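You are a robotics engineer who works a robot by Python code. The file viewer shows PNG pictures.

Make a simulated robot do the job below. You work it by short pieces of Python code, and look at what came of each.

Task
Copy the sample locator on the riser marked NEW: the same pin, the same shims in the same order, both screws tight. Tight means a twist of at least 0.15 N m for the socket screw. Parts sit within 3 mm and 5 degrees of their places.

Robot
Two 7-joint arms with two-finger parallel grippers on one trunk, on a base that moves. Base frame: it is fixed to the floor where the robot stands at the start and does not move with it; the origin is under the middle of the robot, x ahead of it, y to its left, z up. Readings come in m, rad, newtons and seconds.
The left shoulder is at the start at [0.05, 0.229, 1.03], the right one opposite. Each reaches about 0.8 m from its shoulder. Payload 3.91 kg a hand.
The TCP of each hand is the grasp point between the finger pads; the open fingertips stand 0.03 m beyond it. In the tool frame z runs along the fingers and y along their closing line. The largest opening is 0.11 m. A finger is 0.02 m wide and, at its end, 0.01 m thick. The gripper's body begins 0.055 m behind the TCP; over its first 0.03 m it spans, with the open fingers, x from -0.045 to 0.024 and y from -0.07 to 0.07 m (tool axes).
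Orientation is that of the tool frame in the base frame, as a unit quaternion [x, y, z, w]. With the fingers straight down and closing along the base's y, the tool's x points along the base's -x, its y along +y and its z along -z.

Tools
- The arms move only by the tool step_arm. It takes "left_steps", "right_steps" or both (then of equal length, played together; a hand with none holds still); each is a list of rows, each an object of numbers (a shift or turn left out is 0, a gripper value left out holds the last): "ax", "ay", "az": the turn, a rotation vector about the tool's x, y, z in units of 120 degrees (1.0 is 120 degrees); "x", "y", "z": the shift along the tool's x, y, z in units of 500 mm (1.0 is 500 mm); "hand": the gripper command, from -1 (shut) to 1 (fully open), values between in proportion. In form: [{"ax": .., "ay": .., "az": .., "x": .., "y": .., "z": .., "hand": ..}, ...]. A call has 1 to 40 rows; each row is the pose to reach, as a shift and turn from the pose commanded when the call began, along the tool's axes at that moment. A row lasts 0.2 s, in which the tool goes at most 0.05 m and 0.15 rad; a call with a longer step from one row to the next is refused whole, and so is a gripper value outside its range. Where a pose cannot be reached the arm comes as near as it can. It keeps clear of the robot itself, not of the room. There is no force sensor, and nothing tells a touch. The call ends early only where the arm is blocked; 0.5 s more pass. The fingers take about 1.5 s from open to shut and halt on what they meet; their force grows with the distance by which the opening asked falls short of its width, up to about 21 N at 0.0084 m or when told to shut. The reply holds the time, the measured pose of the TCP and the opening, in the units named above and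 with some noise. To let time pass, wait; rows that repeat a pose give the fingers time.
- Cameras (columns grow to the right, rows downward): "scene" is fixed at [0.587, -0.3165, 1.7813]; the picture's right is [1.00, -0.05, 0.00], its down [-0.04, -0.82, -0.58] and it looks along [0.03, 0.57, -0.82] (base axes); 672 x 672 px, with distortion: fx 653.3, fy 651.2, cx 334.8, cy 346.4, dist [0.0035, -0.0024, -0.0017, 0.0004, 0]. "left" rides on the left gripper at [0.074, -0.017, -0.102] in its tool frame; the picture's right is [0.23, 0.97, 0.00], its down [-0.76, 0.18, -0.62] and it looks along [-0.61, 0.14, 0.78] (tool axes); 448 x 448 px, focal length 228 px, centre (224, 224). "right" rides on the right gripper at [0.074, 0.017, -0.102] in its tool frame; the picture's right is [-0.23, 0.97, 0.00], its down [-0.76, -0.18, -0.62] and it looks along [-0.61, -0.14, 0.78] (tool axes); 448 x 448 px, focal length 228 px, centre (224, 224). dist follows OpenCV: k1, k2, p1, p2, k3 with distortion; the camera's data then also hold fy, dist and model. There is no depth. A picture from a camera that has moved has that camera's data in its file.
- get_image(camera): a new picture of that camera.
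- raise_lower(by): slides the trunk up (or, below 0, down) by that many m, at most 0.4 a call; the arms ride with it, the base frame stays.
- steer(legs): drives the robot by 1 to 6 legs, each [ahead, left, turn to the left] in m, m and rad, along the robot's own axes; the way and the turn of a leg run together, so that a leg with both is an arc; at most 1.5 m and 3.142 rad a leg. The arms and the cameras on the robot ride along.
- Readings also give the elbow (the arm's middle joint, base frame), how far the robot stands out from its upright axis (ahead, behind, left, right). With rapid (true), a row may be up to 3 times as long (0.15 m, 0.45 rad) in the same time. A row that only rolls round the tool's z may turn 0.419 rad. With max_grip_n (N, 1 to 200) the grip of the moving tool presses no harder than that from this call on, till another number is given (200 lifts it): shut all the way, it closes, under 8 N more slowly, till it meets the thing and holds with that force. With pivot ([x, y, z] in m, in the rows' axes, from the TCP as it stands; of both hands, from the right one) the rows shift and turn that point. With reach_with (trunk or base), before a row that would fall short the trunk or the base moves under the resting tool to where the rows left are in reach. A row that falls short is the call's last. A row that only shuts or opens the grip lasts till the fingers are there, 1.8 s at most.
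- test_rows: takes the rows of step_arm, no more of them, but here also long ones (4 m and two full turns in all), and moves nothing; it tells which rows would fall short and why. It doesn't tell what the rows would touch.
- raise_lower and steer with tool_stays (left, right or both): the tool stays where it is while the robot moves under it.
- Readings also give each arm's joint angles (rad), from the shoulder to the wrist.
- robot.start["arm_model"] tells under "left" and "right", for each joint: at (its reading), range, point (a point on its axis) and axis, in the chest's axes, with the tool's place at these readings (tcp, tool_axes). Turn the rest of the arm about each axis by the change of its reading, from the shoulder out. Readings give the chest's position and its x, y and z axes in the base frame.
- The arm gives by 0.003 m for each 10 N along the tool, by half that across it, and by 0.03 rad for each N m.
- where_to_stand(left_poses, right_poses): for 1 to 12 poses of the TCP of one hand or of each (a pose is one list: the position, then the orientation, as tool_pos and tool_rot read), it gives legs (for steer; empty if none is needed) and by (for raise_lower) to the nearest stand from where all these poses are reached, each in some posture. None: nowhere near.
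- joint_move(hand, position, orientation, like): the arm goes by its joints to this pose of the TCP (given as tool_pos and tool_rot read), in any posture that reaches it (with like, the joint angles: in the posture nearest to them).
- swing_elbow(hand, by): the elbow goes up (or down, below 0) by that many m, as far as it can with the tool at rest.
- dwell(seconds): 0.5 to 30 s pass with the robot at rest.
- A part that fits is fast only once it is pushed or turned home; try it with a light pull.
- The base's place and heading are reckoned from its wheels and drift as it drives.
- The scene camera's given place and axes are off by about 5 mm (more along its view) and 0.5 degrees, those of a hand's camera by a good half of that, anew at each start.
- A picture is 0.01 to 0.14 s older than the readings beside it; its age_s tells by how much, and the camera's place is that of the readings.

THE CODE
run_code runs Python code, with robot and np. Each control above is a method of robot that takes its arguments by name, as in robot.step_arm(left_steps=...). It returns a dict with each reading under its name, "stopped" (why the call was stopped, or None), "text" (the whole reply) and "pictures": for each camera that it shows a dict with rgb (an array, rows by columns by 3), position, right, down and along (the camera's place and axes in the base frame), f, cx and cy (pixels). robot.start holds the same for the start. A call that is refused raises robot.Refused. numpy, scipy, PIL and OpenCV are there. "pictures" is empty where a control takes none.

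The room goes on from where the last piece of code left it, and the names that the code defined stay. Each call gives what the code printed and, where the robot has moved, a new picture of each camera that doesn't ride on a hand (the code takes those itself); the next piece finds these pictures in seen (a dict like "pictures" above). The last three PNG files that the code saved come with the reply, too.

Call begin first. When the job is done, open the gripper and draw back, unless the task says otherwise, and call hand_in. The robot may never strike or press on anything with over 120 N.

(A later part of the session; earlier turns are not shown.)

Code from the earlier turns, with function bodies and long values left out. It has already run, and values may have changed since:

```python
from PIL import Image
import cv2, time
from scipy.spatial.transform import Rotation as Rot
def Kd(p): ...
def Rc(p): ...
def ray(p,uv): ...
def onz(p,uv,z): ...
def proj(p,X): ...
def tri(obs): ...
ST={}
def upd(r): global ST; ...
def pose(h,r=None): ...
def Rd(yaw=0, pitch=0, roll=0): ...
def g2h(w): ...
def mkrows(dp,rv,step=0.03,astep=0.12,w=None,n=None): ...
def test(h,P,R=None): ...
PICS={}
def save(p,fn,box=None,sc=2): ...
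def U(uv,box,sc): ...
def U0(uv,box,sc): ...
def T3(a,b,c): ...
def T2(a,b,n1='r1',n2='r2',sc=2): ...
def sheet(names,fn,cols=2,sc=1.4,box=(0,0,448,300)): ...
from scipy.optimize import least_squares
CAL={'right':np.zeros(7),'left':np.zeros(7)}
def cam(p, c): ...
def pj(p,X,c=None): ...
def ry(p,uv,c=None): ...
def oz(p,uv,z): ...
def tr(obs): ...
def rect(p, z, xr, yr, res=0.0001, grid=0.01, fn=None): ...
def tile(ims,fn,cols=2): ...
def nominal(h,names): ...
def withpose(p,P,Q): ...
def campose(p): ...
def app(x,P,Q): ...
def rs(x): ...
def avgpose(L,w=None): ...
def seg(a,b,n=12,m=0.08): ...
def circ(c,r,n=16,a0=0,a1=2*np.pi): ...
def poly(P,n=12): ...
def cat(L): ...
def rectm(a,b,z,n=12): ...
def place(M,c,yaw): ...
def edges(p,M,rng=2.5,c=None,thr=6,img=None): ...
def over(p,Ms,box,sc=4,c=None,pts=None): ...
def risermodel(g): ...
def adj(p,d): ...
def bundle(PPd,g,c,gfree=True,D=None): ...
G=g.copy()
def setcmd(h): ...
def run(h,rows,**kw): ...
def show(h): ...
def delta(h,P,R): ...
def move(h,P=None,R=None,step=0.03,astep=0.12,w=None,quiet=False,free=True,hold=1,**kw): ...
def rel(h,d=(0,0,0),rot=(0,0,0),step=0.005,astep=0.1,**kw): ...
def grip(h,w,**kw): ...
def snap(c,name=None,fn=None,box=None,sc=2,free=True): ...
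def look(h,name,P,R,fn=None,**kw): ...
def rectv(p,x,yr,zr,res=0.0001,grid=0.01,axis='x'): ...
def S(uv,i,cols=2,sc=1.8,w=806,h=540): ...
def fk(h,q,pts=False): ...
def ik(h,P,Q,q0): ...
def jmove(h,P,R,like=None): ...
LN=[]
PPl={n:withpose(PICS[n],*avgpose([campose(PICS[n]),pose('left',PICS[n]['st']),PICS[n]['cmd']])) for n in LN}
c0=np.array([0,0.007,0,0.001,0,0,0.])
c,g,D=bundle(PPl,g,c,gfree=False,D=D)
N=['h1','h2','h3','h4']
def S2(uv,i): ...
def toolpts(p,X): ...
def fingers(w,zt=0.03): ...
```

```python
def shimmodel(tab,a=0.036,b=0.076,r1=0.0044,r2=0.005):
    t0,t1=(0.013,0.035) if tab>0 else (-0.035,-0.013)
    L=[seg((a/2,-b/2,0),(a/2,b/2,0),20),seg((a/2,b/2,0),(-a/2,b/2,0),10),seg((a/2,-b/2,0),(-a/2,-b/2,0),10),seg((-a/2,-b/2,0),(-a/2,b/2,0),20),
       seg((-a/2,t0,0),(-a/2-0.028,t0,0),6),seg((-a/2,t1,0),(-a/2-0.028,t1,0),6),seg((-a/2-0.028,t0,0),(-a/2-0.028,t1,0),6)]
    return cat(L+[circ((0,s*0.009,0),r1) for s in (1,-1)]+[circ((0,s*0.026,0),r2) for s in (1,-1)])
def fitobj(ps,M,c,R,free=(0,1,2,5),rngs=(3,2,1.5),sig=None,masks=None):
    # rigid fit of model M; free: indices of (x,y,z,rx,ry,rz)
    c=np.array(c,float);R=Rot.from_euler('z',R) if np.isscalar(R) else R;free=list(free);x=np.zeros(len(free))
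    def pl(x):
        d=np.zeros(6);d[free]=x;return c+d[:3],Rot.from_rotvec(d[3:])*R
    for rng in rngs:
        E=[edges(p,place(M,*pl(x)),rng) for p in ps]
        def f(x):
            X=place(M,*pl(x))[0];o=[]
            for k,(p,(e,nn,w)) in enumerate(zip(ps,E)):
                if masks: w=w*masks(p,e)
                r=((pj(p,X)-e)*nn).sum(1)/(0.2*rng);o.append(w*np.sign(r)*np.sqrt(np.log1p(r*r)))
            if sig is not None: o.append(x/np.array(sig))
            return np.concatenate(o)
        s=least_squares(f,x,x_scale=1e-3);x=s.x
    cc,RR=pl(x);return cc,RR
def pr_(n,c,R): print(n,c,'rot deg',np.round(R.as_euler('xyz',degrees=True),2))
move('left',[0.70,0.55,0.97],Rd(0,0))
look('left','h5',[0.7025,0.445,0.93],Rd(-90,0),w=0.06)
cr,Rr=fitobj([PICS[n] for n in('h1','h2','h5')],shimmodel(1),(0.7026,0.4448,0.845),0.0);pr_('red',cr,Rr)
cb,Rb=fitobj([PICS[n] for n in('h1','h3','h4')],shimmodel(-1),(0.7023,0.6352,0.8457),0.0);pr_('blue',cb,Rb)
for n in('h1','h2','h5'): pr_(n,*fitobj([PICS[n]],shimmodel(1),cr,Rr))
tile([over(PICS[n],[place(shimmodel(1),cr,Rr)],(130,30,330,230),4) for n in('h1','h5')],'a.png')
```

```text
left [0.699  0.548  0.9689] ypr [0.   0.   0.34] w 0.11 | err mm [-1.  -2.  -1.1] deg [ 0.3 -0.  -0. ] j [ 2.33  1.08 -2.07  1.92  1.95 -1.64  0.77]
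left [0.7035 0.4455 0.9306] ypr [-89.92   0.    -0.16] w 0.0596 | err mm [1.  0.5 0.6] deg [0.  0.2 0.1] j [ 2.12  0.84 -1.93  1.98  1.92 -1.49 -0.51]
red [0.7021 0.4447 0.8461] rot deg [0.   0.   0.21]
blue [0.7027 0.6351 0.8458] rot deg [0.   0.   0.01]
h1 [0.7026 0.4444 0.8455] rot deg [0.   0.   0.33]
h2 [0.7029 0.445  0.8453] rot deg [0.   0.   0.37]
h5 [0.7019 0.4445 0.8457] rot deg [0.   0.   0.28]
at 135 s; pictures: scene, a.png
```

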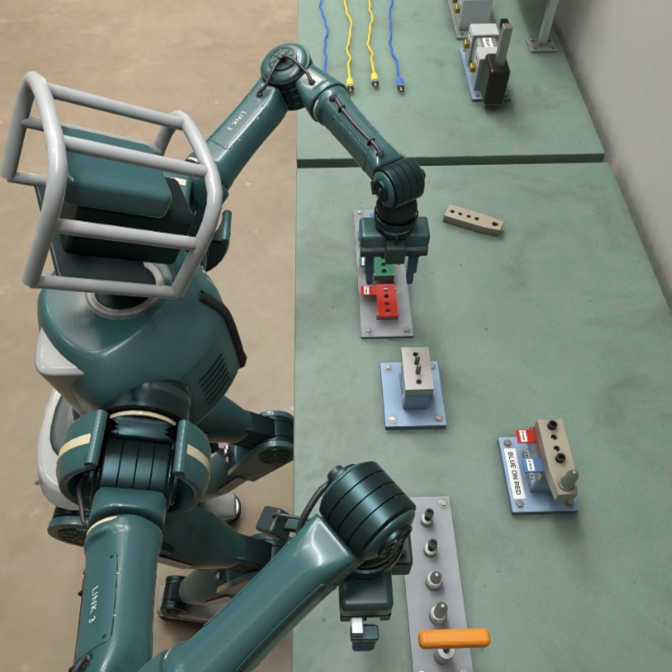

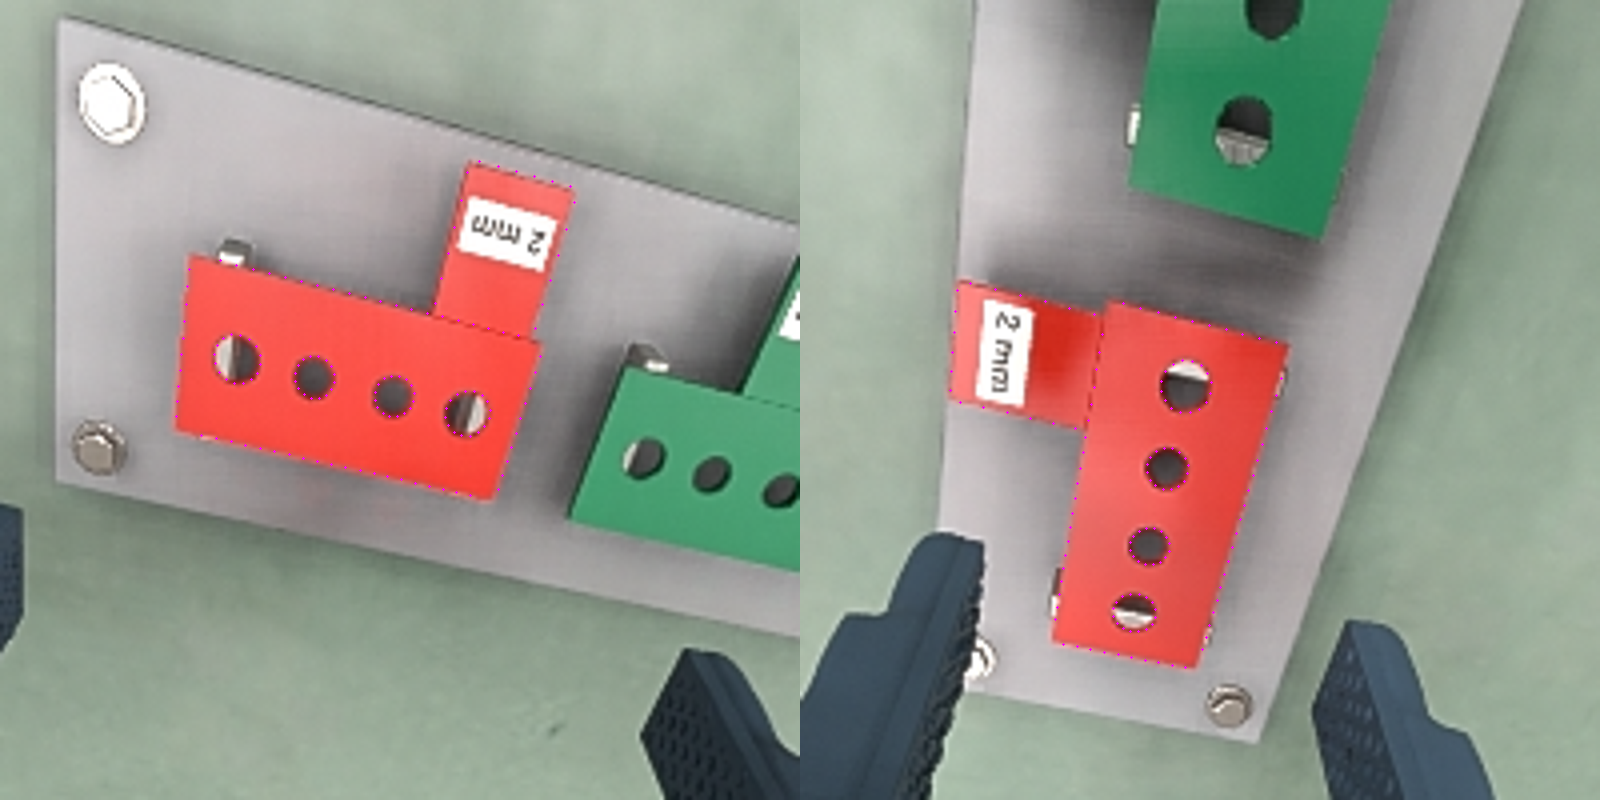

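```python
def intool(p,c,R):
    P,Q=campose(p);return Q.inv().apply(c-P),Q.inv()*R
look('left','h6',[0.7022,0.4412,0.885],Rd(-89.8,0),w=0.048,step=0.01)
c_,R_=fitobj([PICS['h6']],shimmodel(1),cr,Rr);pr_('red',c_,R_);pr_('tool',*intool(PICS['h6'],c_,R_))
look('left','h7',[0.7022,0.4412,0.8705],Rd(-89.8,0),step=0.005)
c_,R_=fitobj([PICS['h7']],shimmodel(1),cr,Rr);pr_('red',c_,R_);pr_('tool',*intool(PICS['h7'],c_,R_))
tile([over(PICS[n],[place(shimmodel(1),c_,R_)],(130,80,330,280),4) for n in('h6','h7')],'a.png')
```

```text
left [0.7031 0.4409 0.8858] ypr [-89.92   0.    -0.16] w 0.0475 | err mm [ 0.9 -0.3  0.8] deg [-0.   0.2 -0.1] j [ 2.05  0.83 -1.98  2.02  1.84 -1.4  -0.48]
red [0.7023 0.4444 0.8464] rot deg [0.   0.   0.27]
tool [ 0.0036 -0.0003  0.0396] rot deg [179.98   0.02  89.82]
left [0.7033 0.4402 0.8707] ypr [-89.92   0.    -0.16] w 0.0475 | err mm [ 1.1 -1.   0.2] deg [-0.   0.2 -0.1] j [ 2.02  0.83 -2.    2.02  1.81 -1.37 -0.47]
red [0.7019 0.4445 0.8452] rot deg [0.   0.   0.19]
tool [ 0.0044 -0.0003  0.0258] rot deg [179.99   0.04  89.9 ]
at 138 s; pictures: scene, a.png
```

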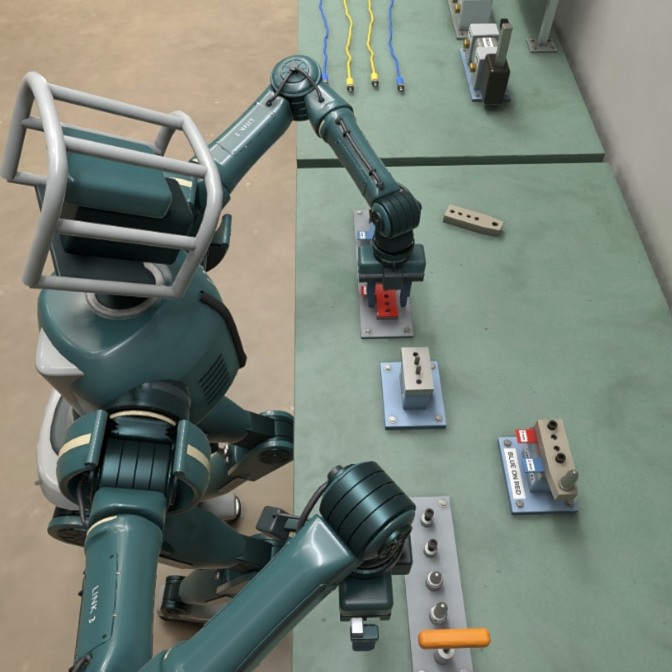

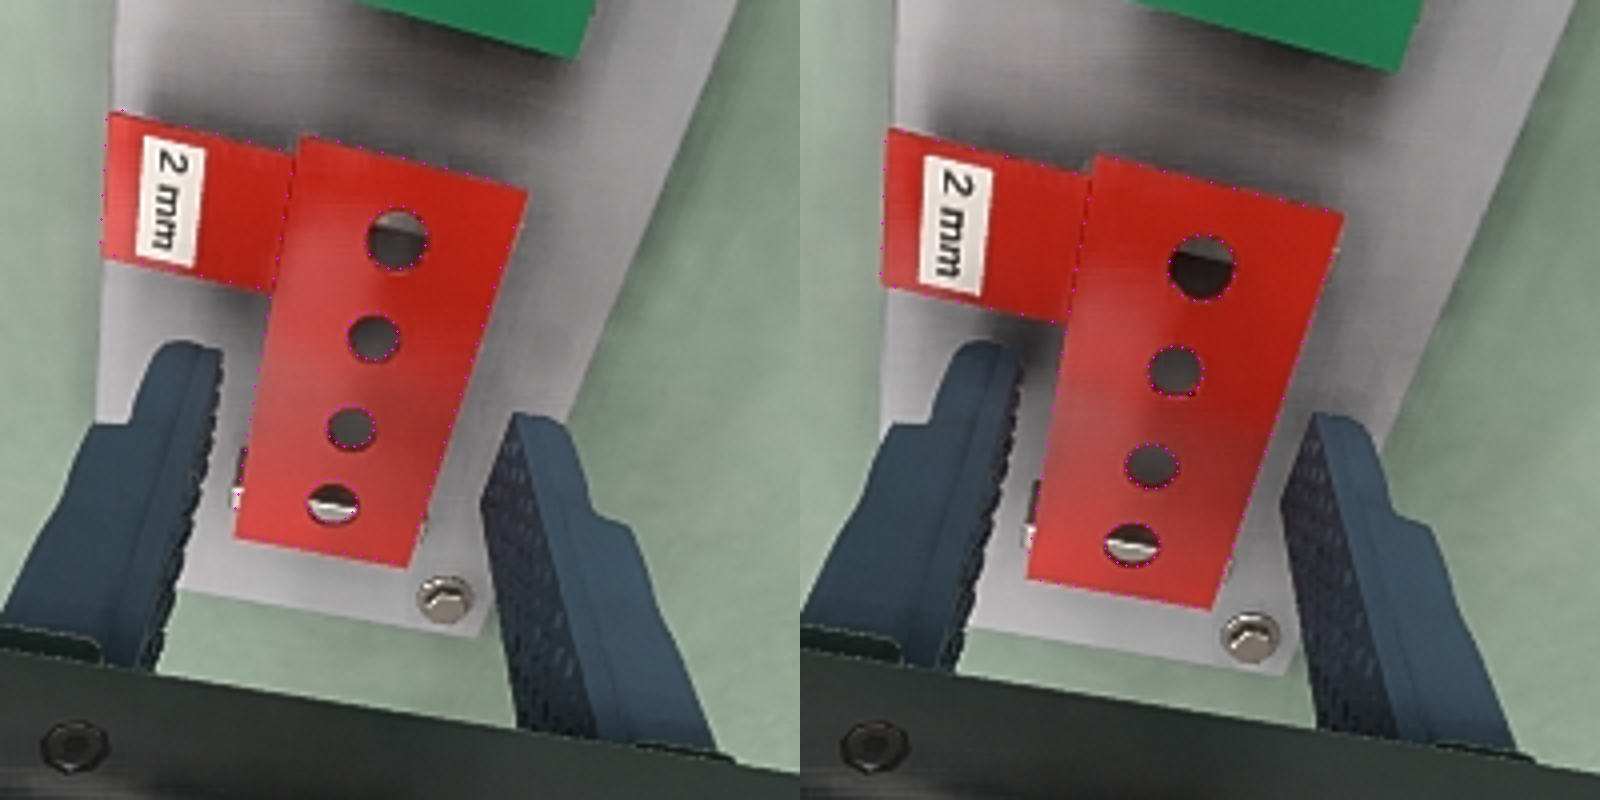

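```python
rel('left',(0,0,-0.0015))
grip('left',0,max_grip_n=12)
p=snap('left','h8');c_,R_=fitobj([p],shimmodel(1),cr,Rr);pr_('tool',*intool(p,c_,R_));th=intool(p,c_,R_)
rel('left',(0,0,0.02),hold=2)
def inhand(h,M,th,name,free=range(6),**kw):
    p=snap(h,name);P,Q=campose(p)
    c,R=fitobj([p],M,P+Q.apply(th[0]),Q*th[1],free=free,**kw);t=intool(p,c,R);pr_('in tool',*t);pr_('world',c,R);return t,(c,R)
th,wd=inhand('left',shimmodel(1),th,'h9')
tile([over(PICS['h8'],[place(shimmodel(1),c_,R_)],(130,80,330,280),4),over(PICS['h9'],[place(shimmodel(1),*wd)],(130,80,330,280),4)],'a.png')
```

```text
left [0.7017 0.4404 0.8689] ypr [-89.92   0.    -0.16] w 0.0475 | err mm [-0.5 -0.8 -0.1] deg [-0.   0.2 -0.1] j [ 2.02  0.83 -2.    2.02  1.8  -1.37 -0.47]
left [0.7016 0.4404 0.8689] ypr [-89.92   0.    -0.16] w 0.0362 | err mm [-0.6 -0.8 -0.1] deg [-0.   0.2 -0.1] j [ 2.02  0.83 -2.    2.02  1.8  -1.37 -0.47]
tool [ 0.0033 -0.0001  0.0235] rot deg [179.98   0.08  90.  ]
left [0.7026 0.4401 0.8891] ypr [-89.92   0.08  -0.08] w 0.0362 | err mm [ 0.4 -1.1  0.1] deg [ 0.1  0.1 -0.1] j [ 2.05  0.83 -1.97  2.01  1.84 -1.41 -0.48]
in tool [ 0.0033 -0.0001  0.0238] rot deg [179.34  -0.21  90.03]
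world [0.7019 0.4437 0.8653] rot deg [-0.62  0.22  0.07]
at 141 s; pictures: scene, a.png
```

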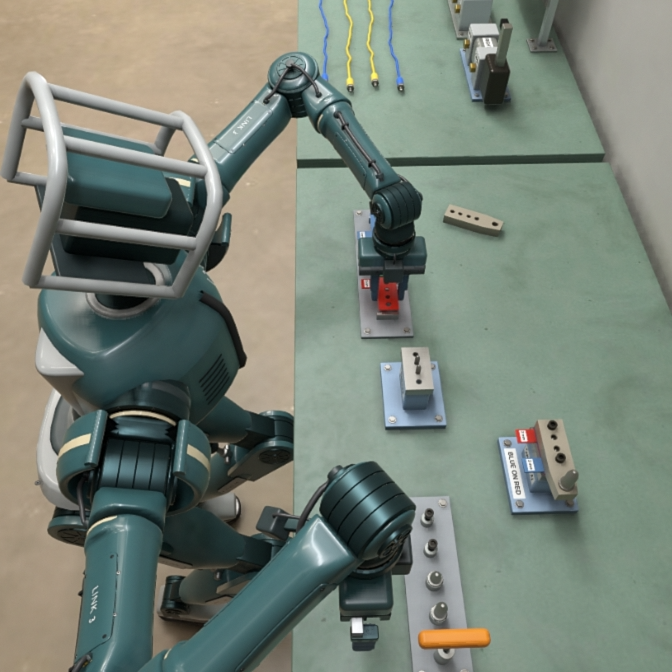

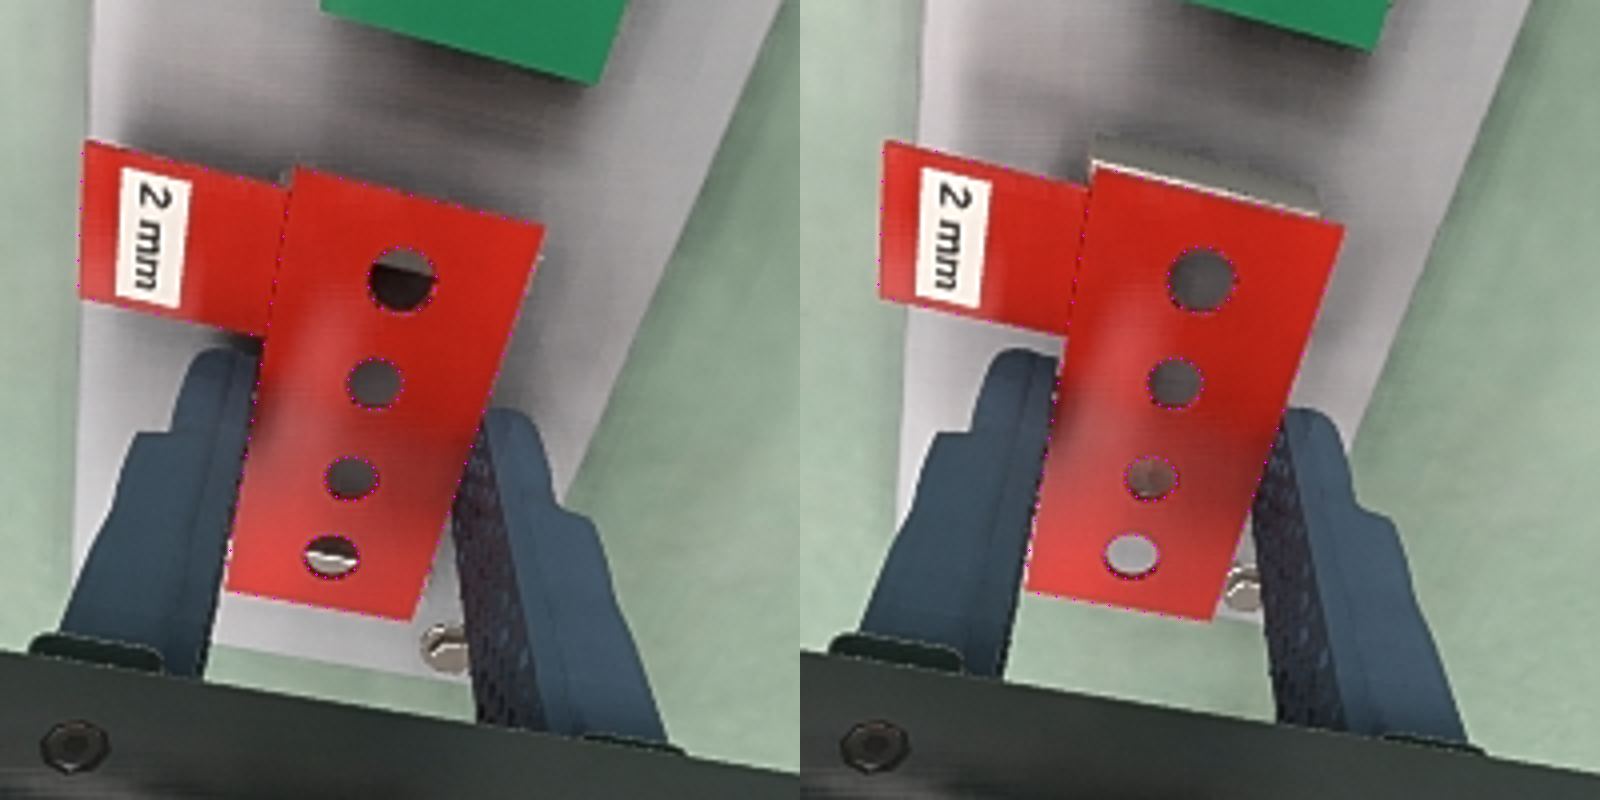

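```python
RC=np.array([0.7324,0.2516,0.9102]);RY=Rot.from_euler('z',0.0025)
RM=risermodel(np.r_[0,0,0,0,G[4:]])
def hullmask(p,Xs,grow=3):
    m=np.zeros((448,448),np.uint8)
    for X in Xs:
        u=pj(p,X);cv2.fillConvexPoly(m,cv2.convexHull(np.clip(u,-2000,2000).astype(np.int32)),1)
    return cv2.dilate(m,np.ones((2*grow+1,2*grow+1),np.uint8))
def boxp(lo,hi): return np.array([[x,y,z] for x in (lo[0],hi[0]) for y in (lo[1],hi[1]) for z in (lo[2],hi[2])],float)
def handboxes(p):
    w=p['st'][p['cam']+'_grip_width']/2
    return [toolpts(p,b) for b in (boxp((-.01,w,-.06),(.01,w+.011,.03)),boxp((-.01,-w-.011,-.06),(.01,-w,.03)),boxp((-.011,w,-.06),(.011,w+.022,0.003)),boxp((-.011,-w-.022,-.06),(.011,-w,0.003)),boxp((-.045,-.07,-.08),(.024,.07,-.052)))]
def mk(m): return lambda p,e: 1-m[np.clip(e[:,1].astype(int),0,447),np.clip(e[:,0].astype(int),0,447)]
def riserfit(p,extra=[],M=None):
    m=hullmask(p,handboxes(p)+extra)
    return fitobj([p],M or RM,RC,RY,free=range(6),sig=[.001,.001,.001,.002,.002,.004],masks=mk(m)),m
def shimboxes(wd,tab):
    t=(0.013,0.035) if tab>0 else (-0.035,-0.013)
    return [wd[1].apply(b)+wd[0] for b in (boxp((-.018,-.038,-.003),(.018,.038,0)),boxp((-.046,t[0],-.003),(0,t[1],0)))]
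def shimcheck(name,tab):
    global th
    th,wd=inhand('left',shimmodel(tab),th,name);p=PICS[name]
    (c,R),m=riserfit(p,shimboxes(wd,tab));pr_('riser',c,R)
    d=R.inv().apply(wd[0]-c);e=(R.inv()*wd[1]).as_euler('xyz',degrees=True);print('shim rel riser mm',np.round(d*1000,1),np.round(e,2))
    Image.fromarray(over(p,[place(shimmodel(tab),*wd),place(RM,c,R),c+R.apply([(0,.009,.02),(0,-.009,.02)])],(120,60,340,280),4.5)).save('a.png')
    return d,e
move('left',[0.7022,0.4412,0.99],step=0.015)
move('left',[RC[0],RC[1]-0.0033,0.99],Rd(-89.85,0),step=0.02)
move('left',[RC[0],RC[1]-0.0033,0.963],step=0.01,hold=3)
d,e=shimcheck('p1',1)
```

```text
left [0.7023 0.4418 0.989 ] ypr [-89.92   0.08  -0.08] w 0.0362 | err mm [ 0.1  0.6 -1. ] deg [ 0.1  0.1 -0.1] j [ 2.21  0.81 -1.87  1.9   2.04 -1.61 -0.54]
left [0.7312 0.248  0.9911] ypr [-89.92   0.    -0.16] w 0.0362 | err mm [-1.2 -0.3  1.1] deg [-0.   0.2 -0.1] j [ 2.13  0.21 -1.8   1.5   2.12 -1.52 -0.36]
left [0.7317 0.2487 0.9639] ypr [-89.92   0.    -0.16] w 0.0362 | err mm [-0.7  0.4  0.9] deg [-0.   0.1 -0.1] j [ 2.08  0.22 -1.82  1.54  2.08 -1.48 -0.33]
in tool [ 0.0034 -0.0001  0.0237] rot deg [179.28  -0.82  90.09]
world [0.7315 0.2514 0.94  ] rot deg [-0.7   0.89  0.01]
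riser [0.7316 0.2516 0.9096] rot deg [0.17 0.06 0.28]
shim rel riser mm [-0.2 -0.1 30.4] [-0.87  0.82 -0.27]
at 147 s; pictures: scene, a.png
```

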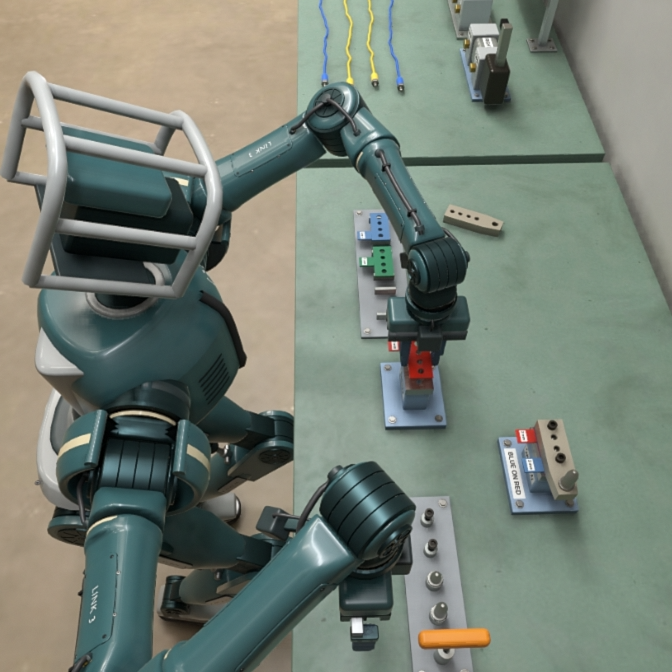

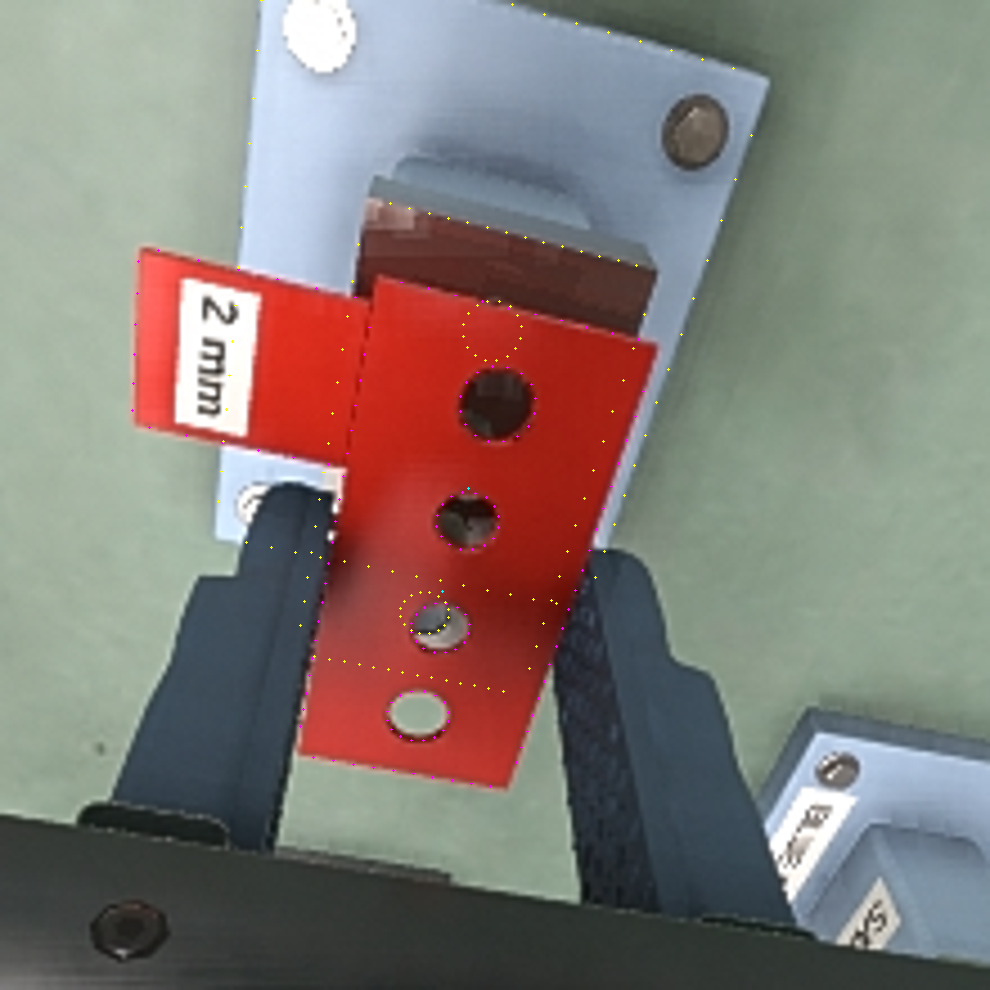

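```python
rel('left',(0.0001,0.0001,-0.012),step=0.003,hold=2)
d,e=shimcheck('p2',1)
```

```text
left [0.7334 0.2485 0.9513] ypr [-89.92   0.    -0.16] w 0.0362 | err mm [1.1 0.  0.1] deg [-0.   0.1 -0. ] j [ 2.06  0.22 -1.83  1.56  2.05 -1.45 -0.32]
in tool [ 0.0035 -0.0001  0.0237] rot deg [179.2   -0.84  90.04]
world [0.7325 0.2516 0.9279] rot deg [-0.81  0.92  0.02]
riser [0.7316 0.2512 0.91  ] rot deg [0.17 0.03 0.23]
shim rel riser mm [ 0.9  0.4 17.9] [-0.98  0.89 -0.22]
at 149 s; pictures: scene, a.png
```

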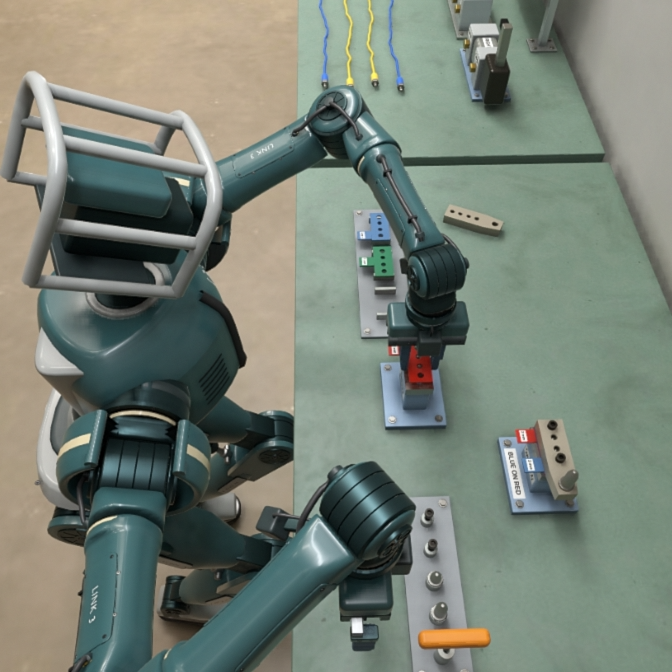

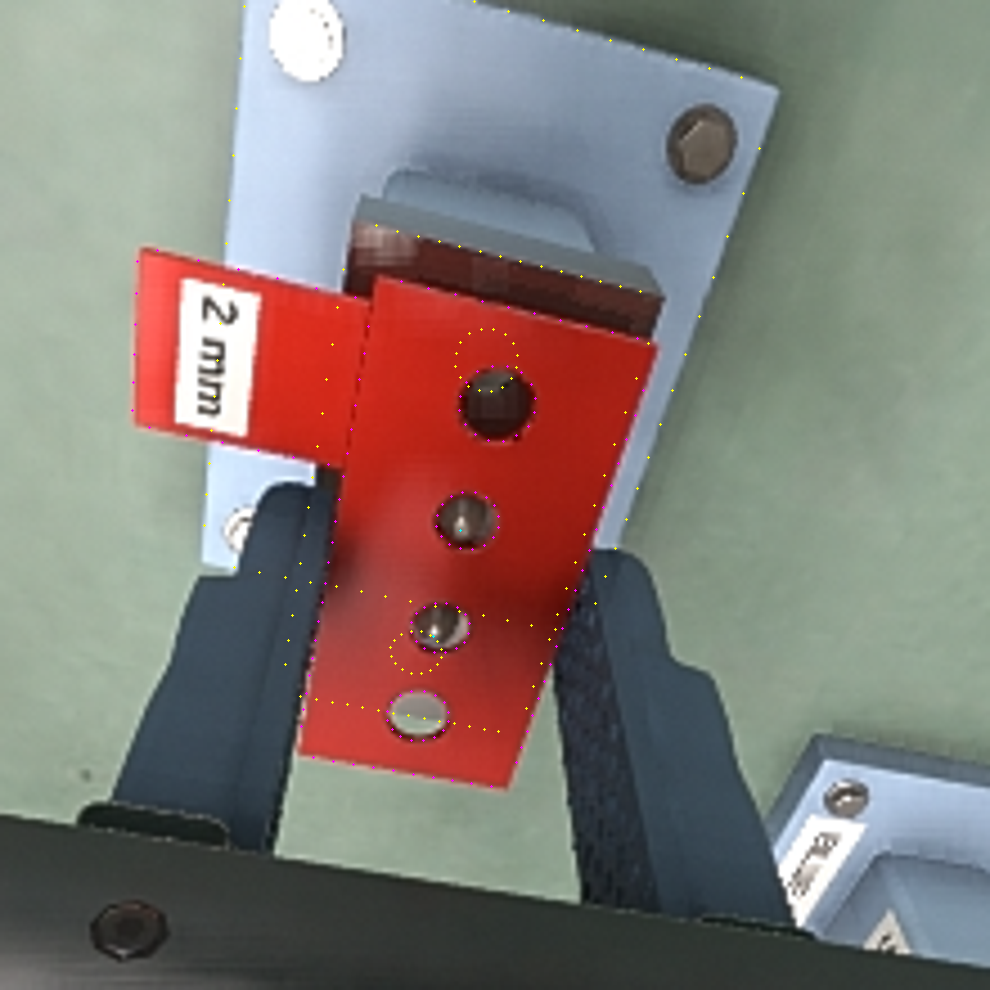

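```python
rel('left',(-0.0007,-0.0002,-0.003),step=0.003,hold=1)
rel('left',(0,0,-0.007),step=0.002,hold=2)
d,e=shimcheck('p3',1)
```

```text
left [0.7331 0.2484 0.9493] ypr [-89.92   0.08  -0.08] w 0.0362 | err mm [1.5 0.1 1.1] deg [ 0.1  0.  -0. ] j [ 2.06  0.22 -1.83  1.56  2.05 -1.45 -0.32]
left [0.7324 0.249  0.9419] ypr [-89.92   0.08  -0.08] w 0.0362 | err mm [0.8 0.7 0.7] deg [ 0.1  0.  -0. ] j [ 2.06  0.22 -1.85  1.57  2.05 -1.42 -0.32]
in tool [ 0.0036 -0.      0.0232] rot deg [179.53  -0.75  90.11]
world [0.7319 0.2517 0.9183] rot deg [-0.42  0.8  -0.06]
riser [0.7321 0.2516 0.9105] rot deg [0.2  0.02 0.27]
shim rel riser mm [-0.1  0.2  7.8] [-0.62  0.78 -0.33]
at 151 s; pictures: scene, a.png
```

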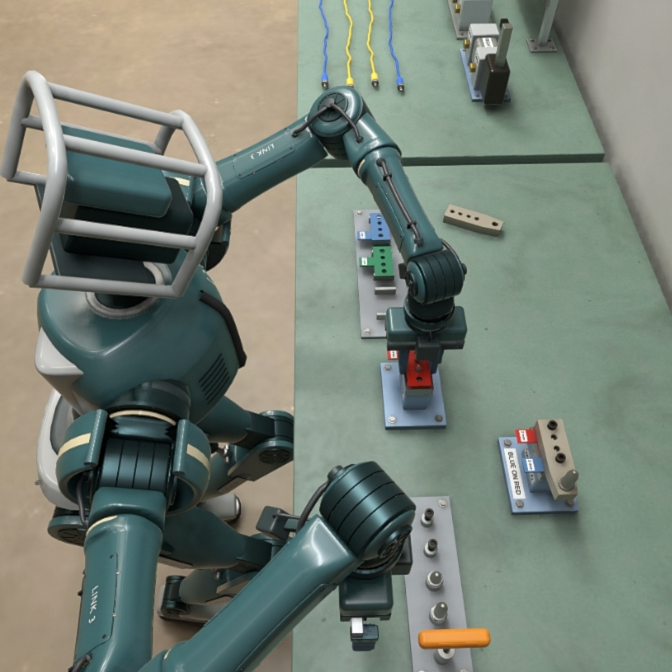

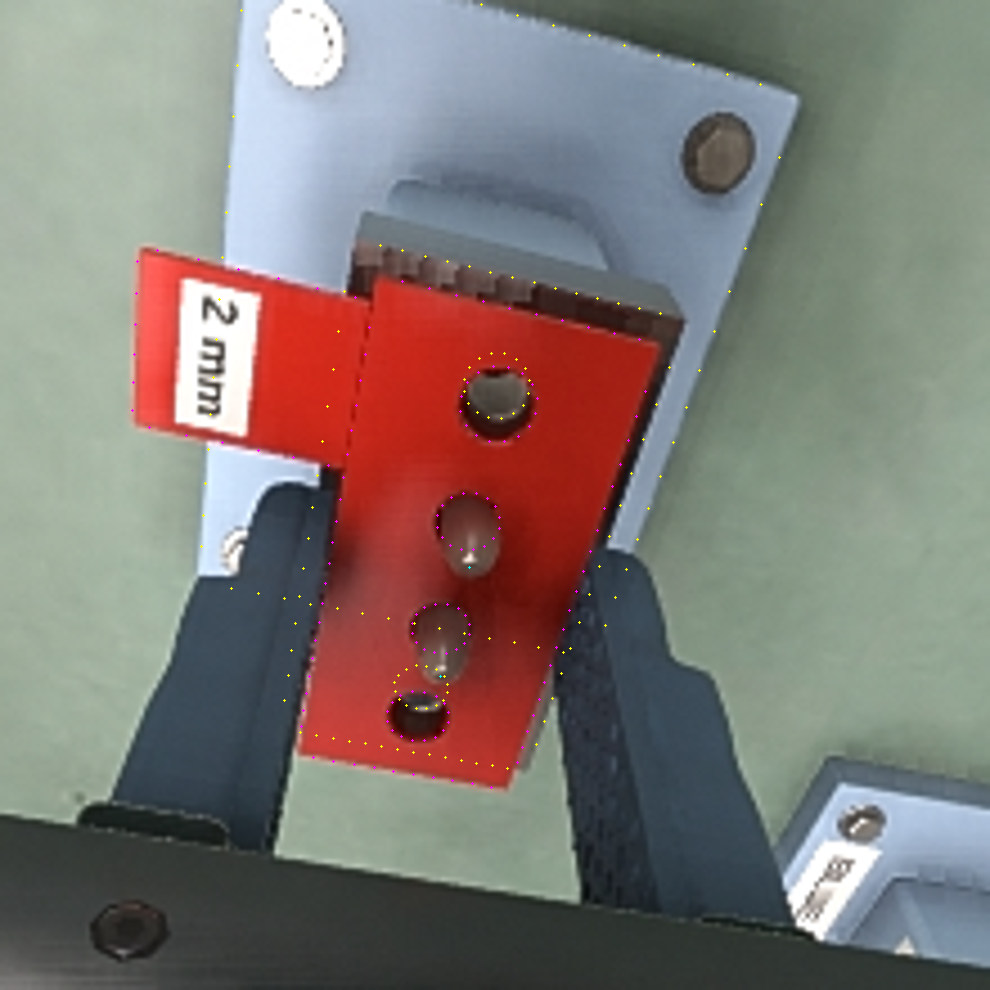

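```python
grip('left',0.048)
upd(robot.dwell(seconds=0.5))
rel('left',(0,0,0.025),step=0.01,hold=2)
p=snap('left','p4')
c_,R_=fitobj([p],shimmodel(1),RC+[0,0,0.002],RY,free=range(6));pr_('red',c_,R_)
(c,R),m=riserfit(p,shimboxes((c_,R_),1));pr_('riser',c,R)
Image.fromarray(over(p,[place(shimmodel(1),c_,R_),place(RM,c,R)],(120,40,340,260),4.5)).save('a.png')
```

```text
left [0.7324 0.249  0.942 ] ypr [-89.92   0.    -0.16] w 0.048 | err mm [0.8 0.7 0.8] deg [-0.   0.1 -0. ] j [ 2.06  0.22 -1.85  1.57  2.05 -1.42 -0.32]
left [0.7321 0.2495 0.9652] ypr [-89.92   0.08  -0.08] w 0.048 | err mm [ 0.5  1.2 -1. ] deg [ 0.1  0.  -0. ] j [ 2.09  0.22 -1.82  1.54  2.08 -1.48 -0.34]
red [0.7318 0.2511 0.911 ] rot deg [-0.4   0.33 -0.75]
riser [0.7315 0.2516 0.9097] rot deg [-0.01  0.07  0.31]
at 153 s; pictures: scene, a.png
```

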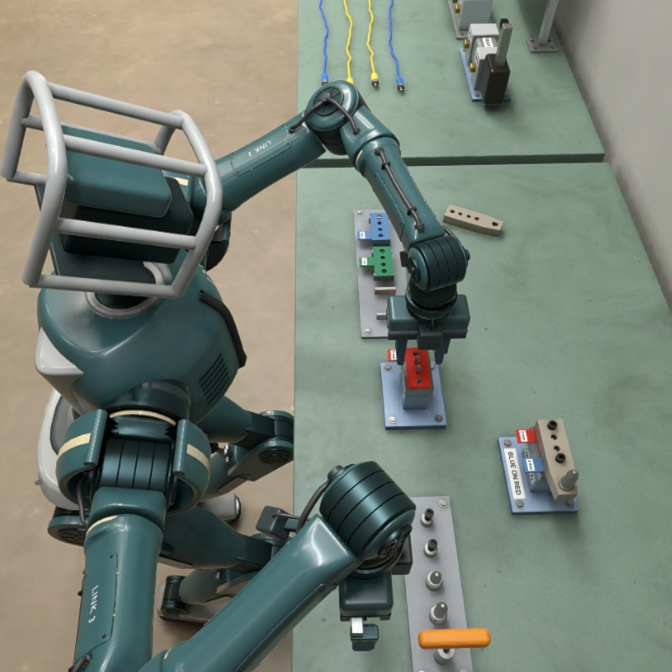

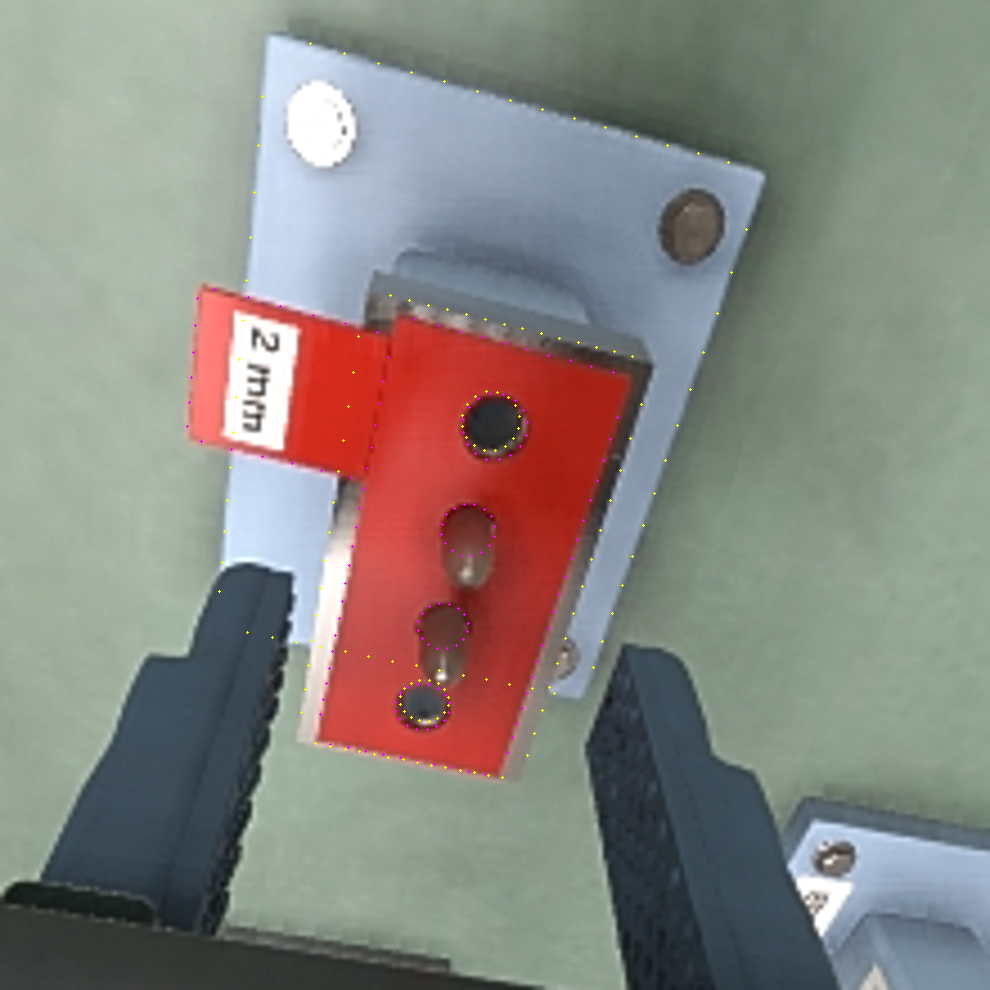

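```python
move('left',[RC[0],RC[1],0.99],step=0.015)
move('left',[0.7027,0.6386,0.97],Rd(-90,0))
look('left','b1',[0.7027,0.6386,0.89],Rd(-90,0),step=0.015)
c_,R_=fitobj([PICS['b1']],shimmodel(-1),cb,Rb);pr_('blue',c_,R_);t=intool(PICS['b1'],c_,R_);pr_('tool',*t)
Image.fromarray(over(PICS['b1'],[place(shimmodel(-1),c_,R_)],(120,40,340,260),4.5)).save('a.png')
```

```text
left [0.7311 0.2514 0.9914] ypr [-89.92   0.    -0.16] w 0.048 | err mm [-1.3 -0.2  1.4] deg [-0.   0.1 -0. ] j [ 2.11  0.22 -1.78  1.52  2.1  -1.53 -0.35]
left [0.7031 0.6411 0.9689] ypr [-89.92   0.    -0.16] w 0.048 | err mm [ 0.4  2.5 -1.1] deg [-0.   0.2  0.1] j [ 2.23  1.26 -1.94  1.8   1.82 -1.78 -1.05]
left [0.7032 0.6395 0.8913] ypr [-89.92   0.    -0.16] w 0.048 | err mm [0.5 0.9 1.3] deg [-0.   0.2  0.1] j [ 2.1   1.32 -2.01  1.88  1.71 -1.6  -1.04]
blue [0.7018 0.6352 0.8462] rot deg [0.   0.   0.16]
tool [-0.0041 -0.0007  0.0447] rot deg [179.96   0.09  89.85]
at 159 s; pictures: scene, a.png
```

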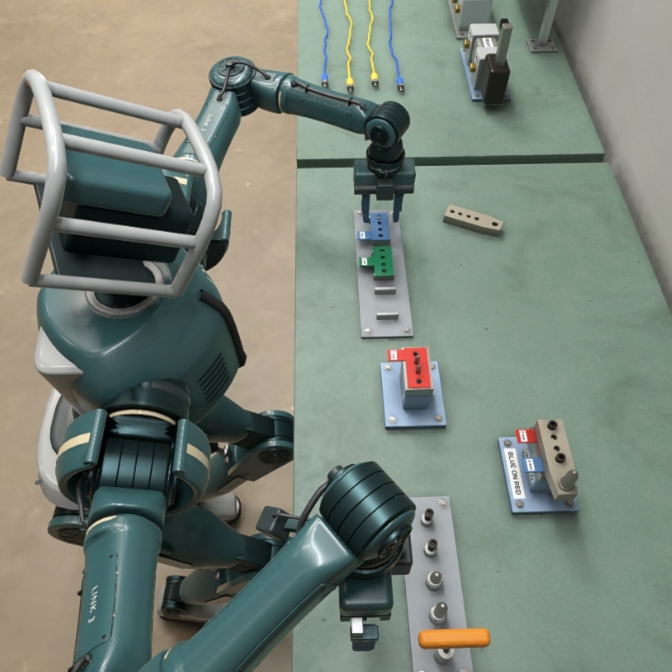

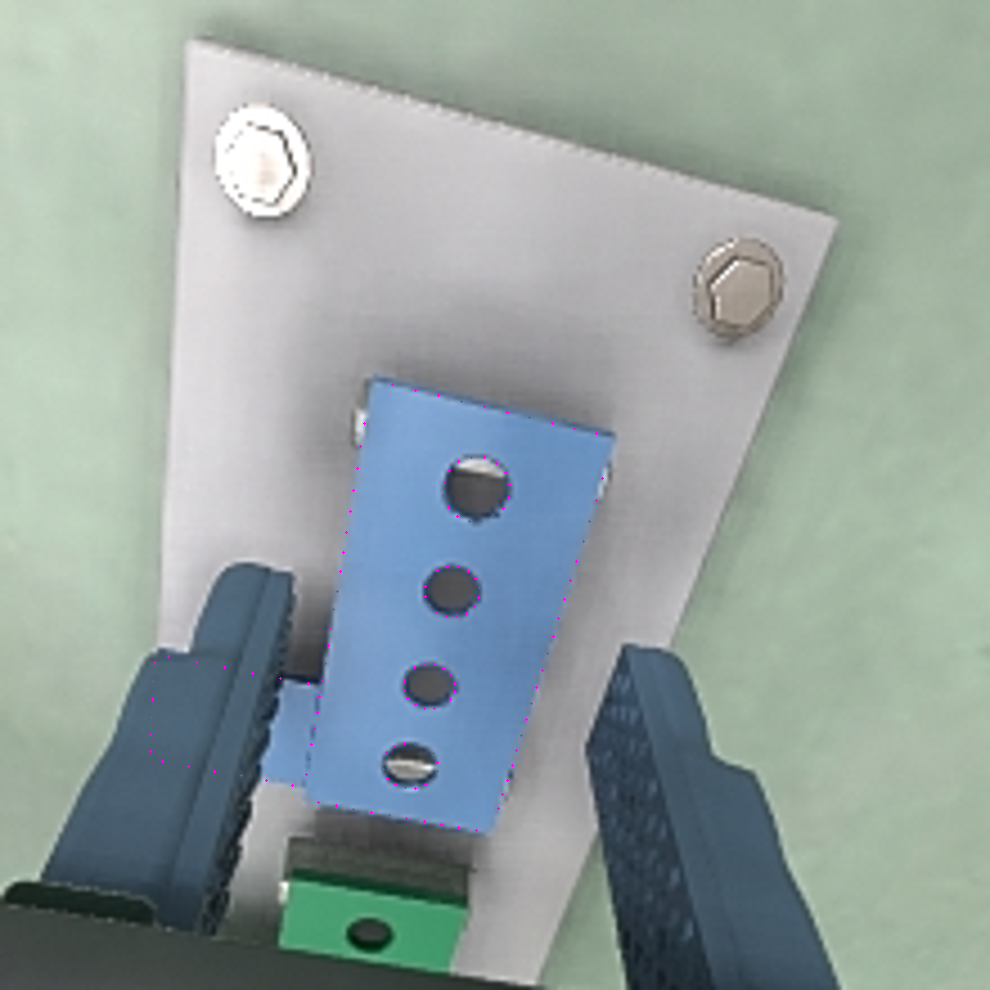

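```python
rel('left',(-0.0005,-0.0005,-0.0207),hold=2)
p=snap('left','b2');c_,R_=fitobj([p],shimmodel(-1),c_,R_);th=intool(p,c_,R_);pr_('tool',*th)
assert abs(th[0][2]-0.024)<0.0018 and abs(th[0][1])<0.002
grip('left',0,max_grip_n=12)
rel('left',(0,0,0.02),hold=2)
th,wd=inhand('left',shimmodel(-1),th,'b3')
assert 0.033<ST['left_grip_width']<0.039 and abs(th[0][2]-0.024)<0.003
move('left',[0.7027,0.6386,0.99],step=0.015)
move('left',[RC[0]-0.0003,RC[1]-th[0][0],0.99],Rd(-89.8,0),step=0.025)
move('left',[RC[0]-0.0003,RC[1]-th[0][0],0.961],step=0.01,hold=3)
d,e=shimcheck('p5',-1)
```

```text
left [0.7043 0.6382 0.8699] ypr [-89.92   0.    -0.16] w 0.048 | err mm [ 2.  -0.1  0.3] deg [-0.   0.1  0.1] j [ 2.05  1.32 -2.03  1.88  1.68 -1.54 -1.04]
tool [-0.0028 -0.0013  0.0227] rot deg [179.99   0.07  89.96]
left [0.7042 0.6382 0.8697] ypr [-89.92   0.    -0.16] w 0.0357 | err mm [ 1.9 -0.1  0.1] deg [-0.   0.1  0.1] j [ 2.05  1.32 -2.03  1.88  1.68 -1.54 -1.04]
left [0.7028 0.6375 0.8901] ypr [-89.92   0.    -0.16] w 0.0357 | err mm [ 0.5 -0.8  0.5] deg [-0.   0.1  0.1] j [ 2.08  1.31 -2.    1.88  1.71 -1.6  -1.03]
in tool [-0.0033 -0.0001  0.0232] rot deg [179.47   0.67  90.57]
world [0.7026 0.634  0.8663] rot deg [-0.51 -0.59 -0.51]
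left [0.7026 0.6374 0.9894] ypr [-89.92   0.    -0.16] w 0.0357 | err mm [-0.1 -1.2 -0.6] deg [-0.   0.1  0.1] j [ 2.24  1.25 -1.9   1.78  1.84 -1.83 -1.04]
left [0.7338 0.2548 0.9903] ypr [-89.92   0.    -0.16] w 0.0357 | err mm [ 1.7 -0.1  0.3] deg [-0.   0.2 -0.1] j [ 2.12  0.23 -1.8   1.52  2.11 -1.52 -0.36]
left [0.7324 0.2536 0.9601] ypr [-89.92   0.    -0.16] w 0.0357 | err mm [ 0.3 -1.3 -0.9] deg [-0.   0.1 -0.1] j [ 2.08  0.23 -1.82  1.56  2.06 -1.47 -0.33]
in tool [-0.0033 -0.0002  0.0229] rot deg [179.89   0.86  90.42]
world [0.7318 0.2501 0.9373] rot deg [-0.1  -0.79 -0.33]
riser [0.7318 0.2517 0.9101] rot deg [0.16 0.07 0.21]
shim rel riser mm [-0.1 -1.6 27.2] [-0.27 -0.86 -0.54]
at 170 s; pictures: scene, a.png
```

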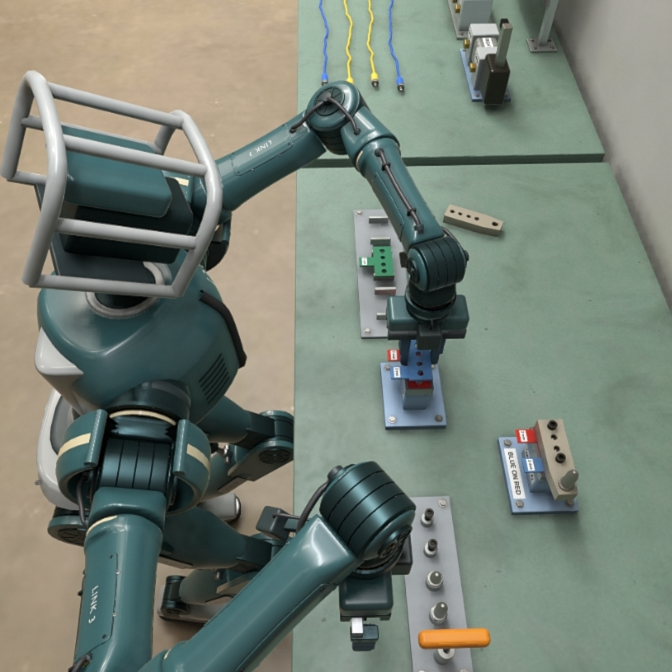

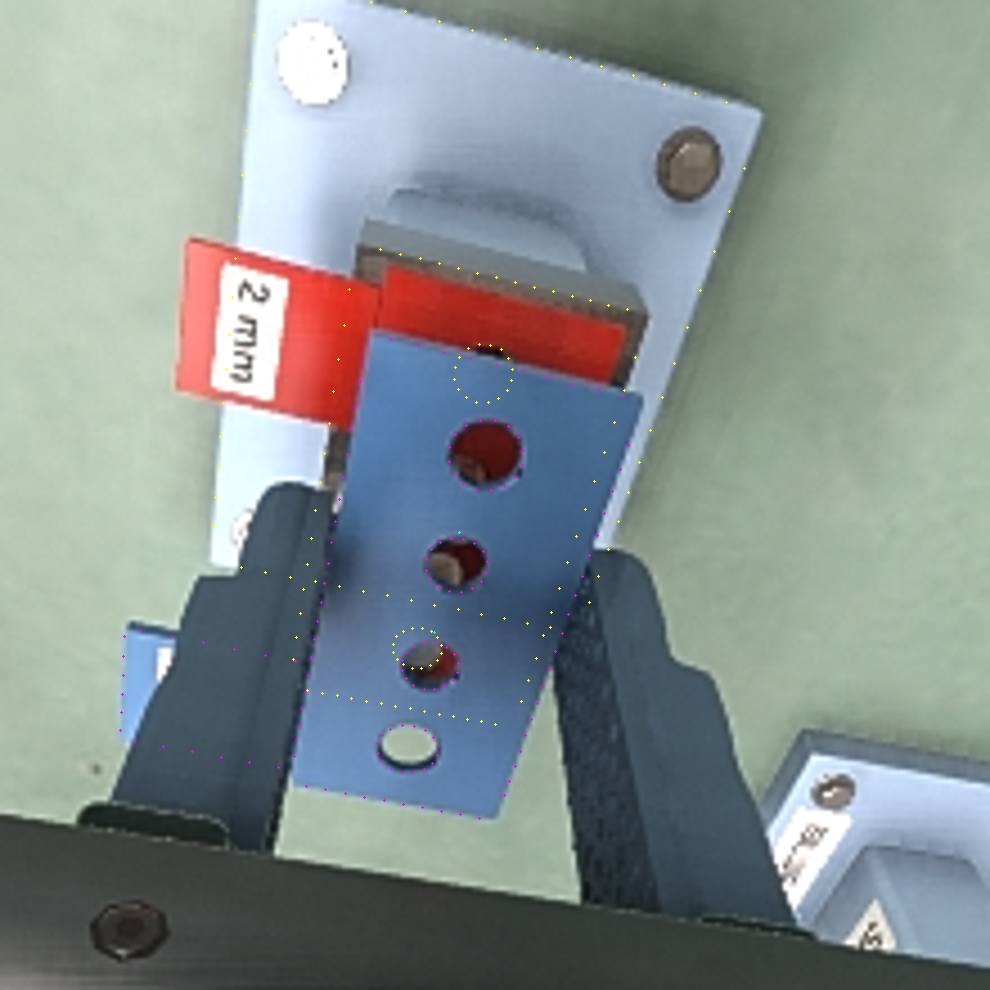

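```python
rel('left',(-0.0002,0.001,-0.002),rot=(0,0,0.4),step=0.003,hold=1)
rel('left',(0,0,-0.007),step=0.003,hold=2)
d,e=shimcheck('p6',-1)
```

```text
left [0.7316 0.2561 0.959 ] ypr [-89.51   0.08   0.57] w 0.0357 | err mm [-0.4  0.6  0.2] deg [ 0.1 -0.6 -0.1] j [ 2.08  0.24 -1.82  1.58  2.06 -1.46 -0.31]
left [0.7317 0.2549 0.9518] ypr [-89.51  -0.     0.49] w 0.0357 | err mm [-0.3 -0.6  0. ] deg [ 0.  -0.6 -0.1] j [ 2.07  0.24 -1.83  1.59  2.05 -1.44 -0.31]
in tool [-0.0031 -0.0002  0.0228] rot deg [179.7    0.24  90.36]
world [0.7317 0.2521 0.9287] rot deg [-0.26 -0.52  0.16]
riser [0.7317 0.2515 0.91  ] rot deg [0.14 0.06 0.19]
shim rel riser mm [-0.1  0.6 18.8] [-0.4  -0.58 -0.03]
at 171 s; pictures: scene, a.png
```

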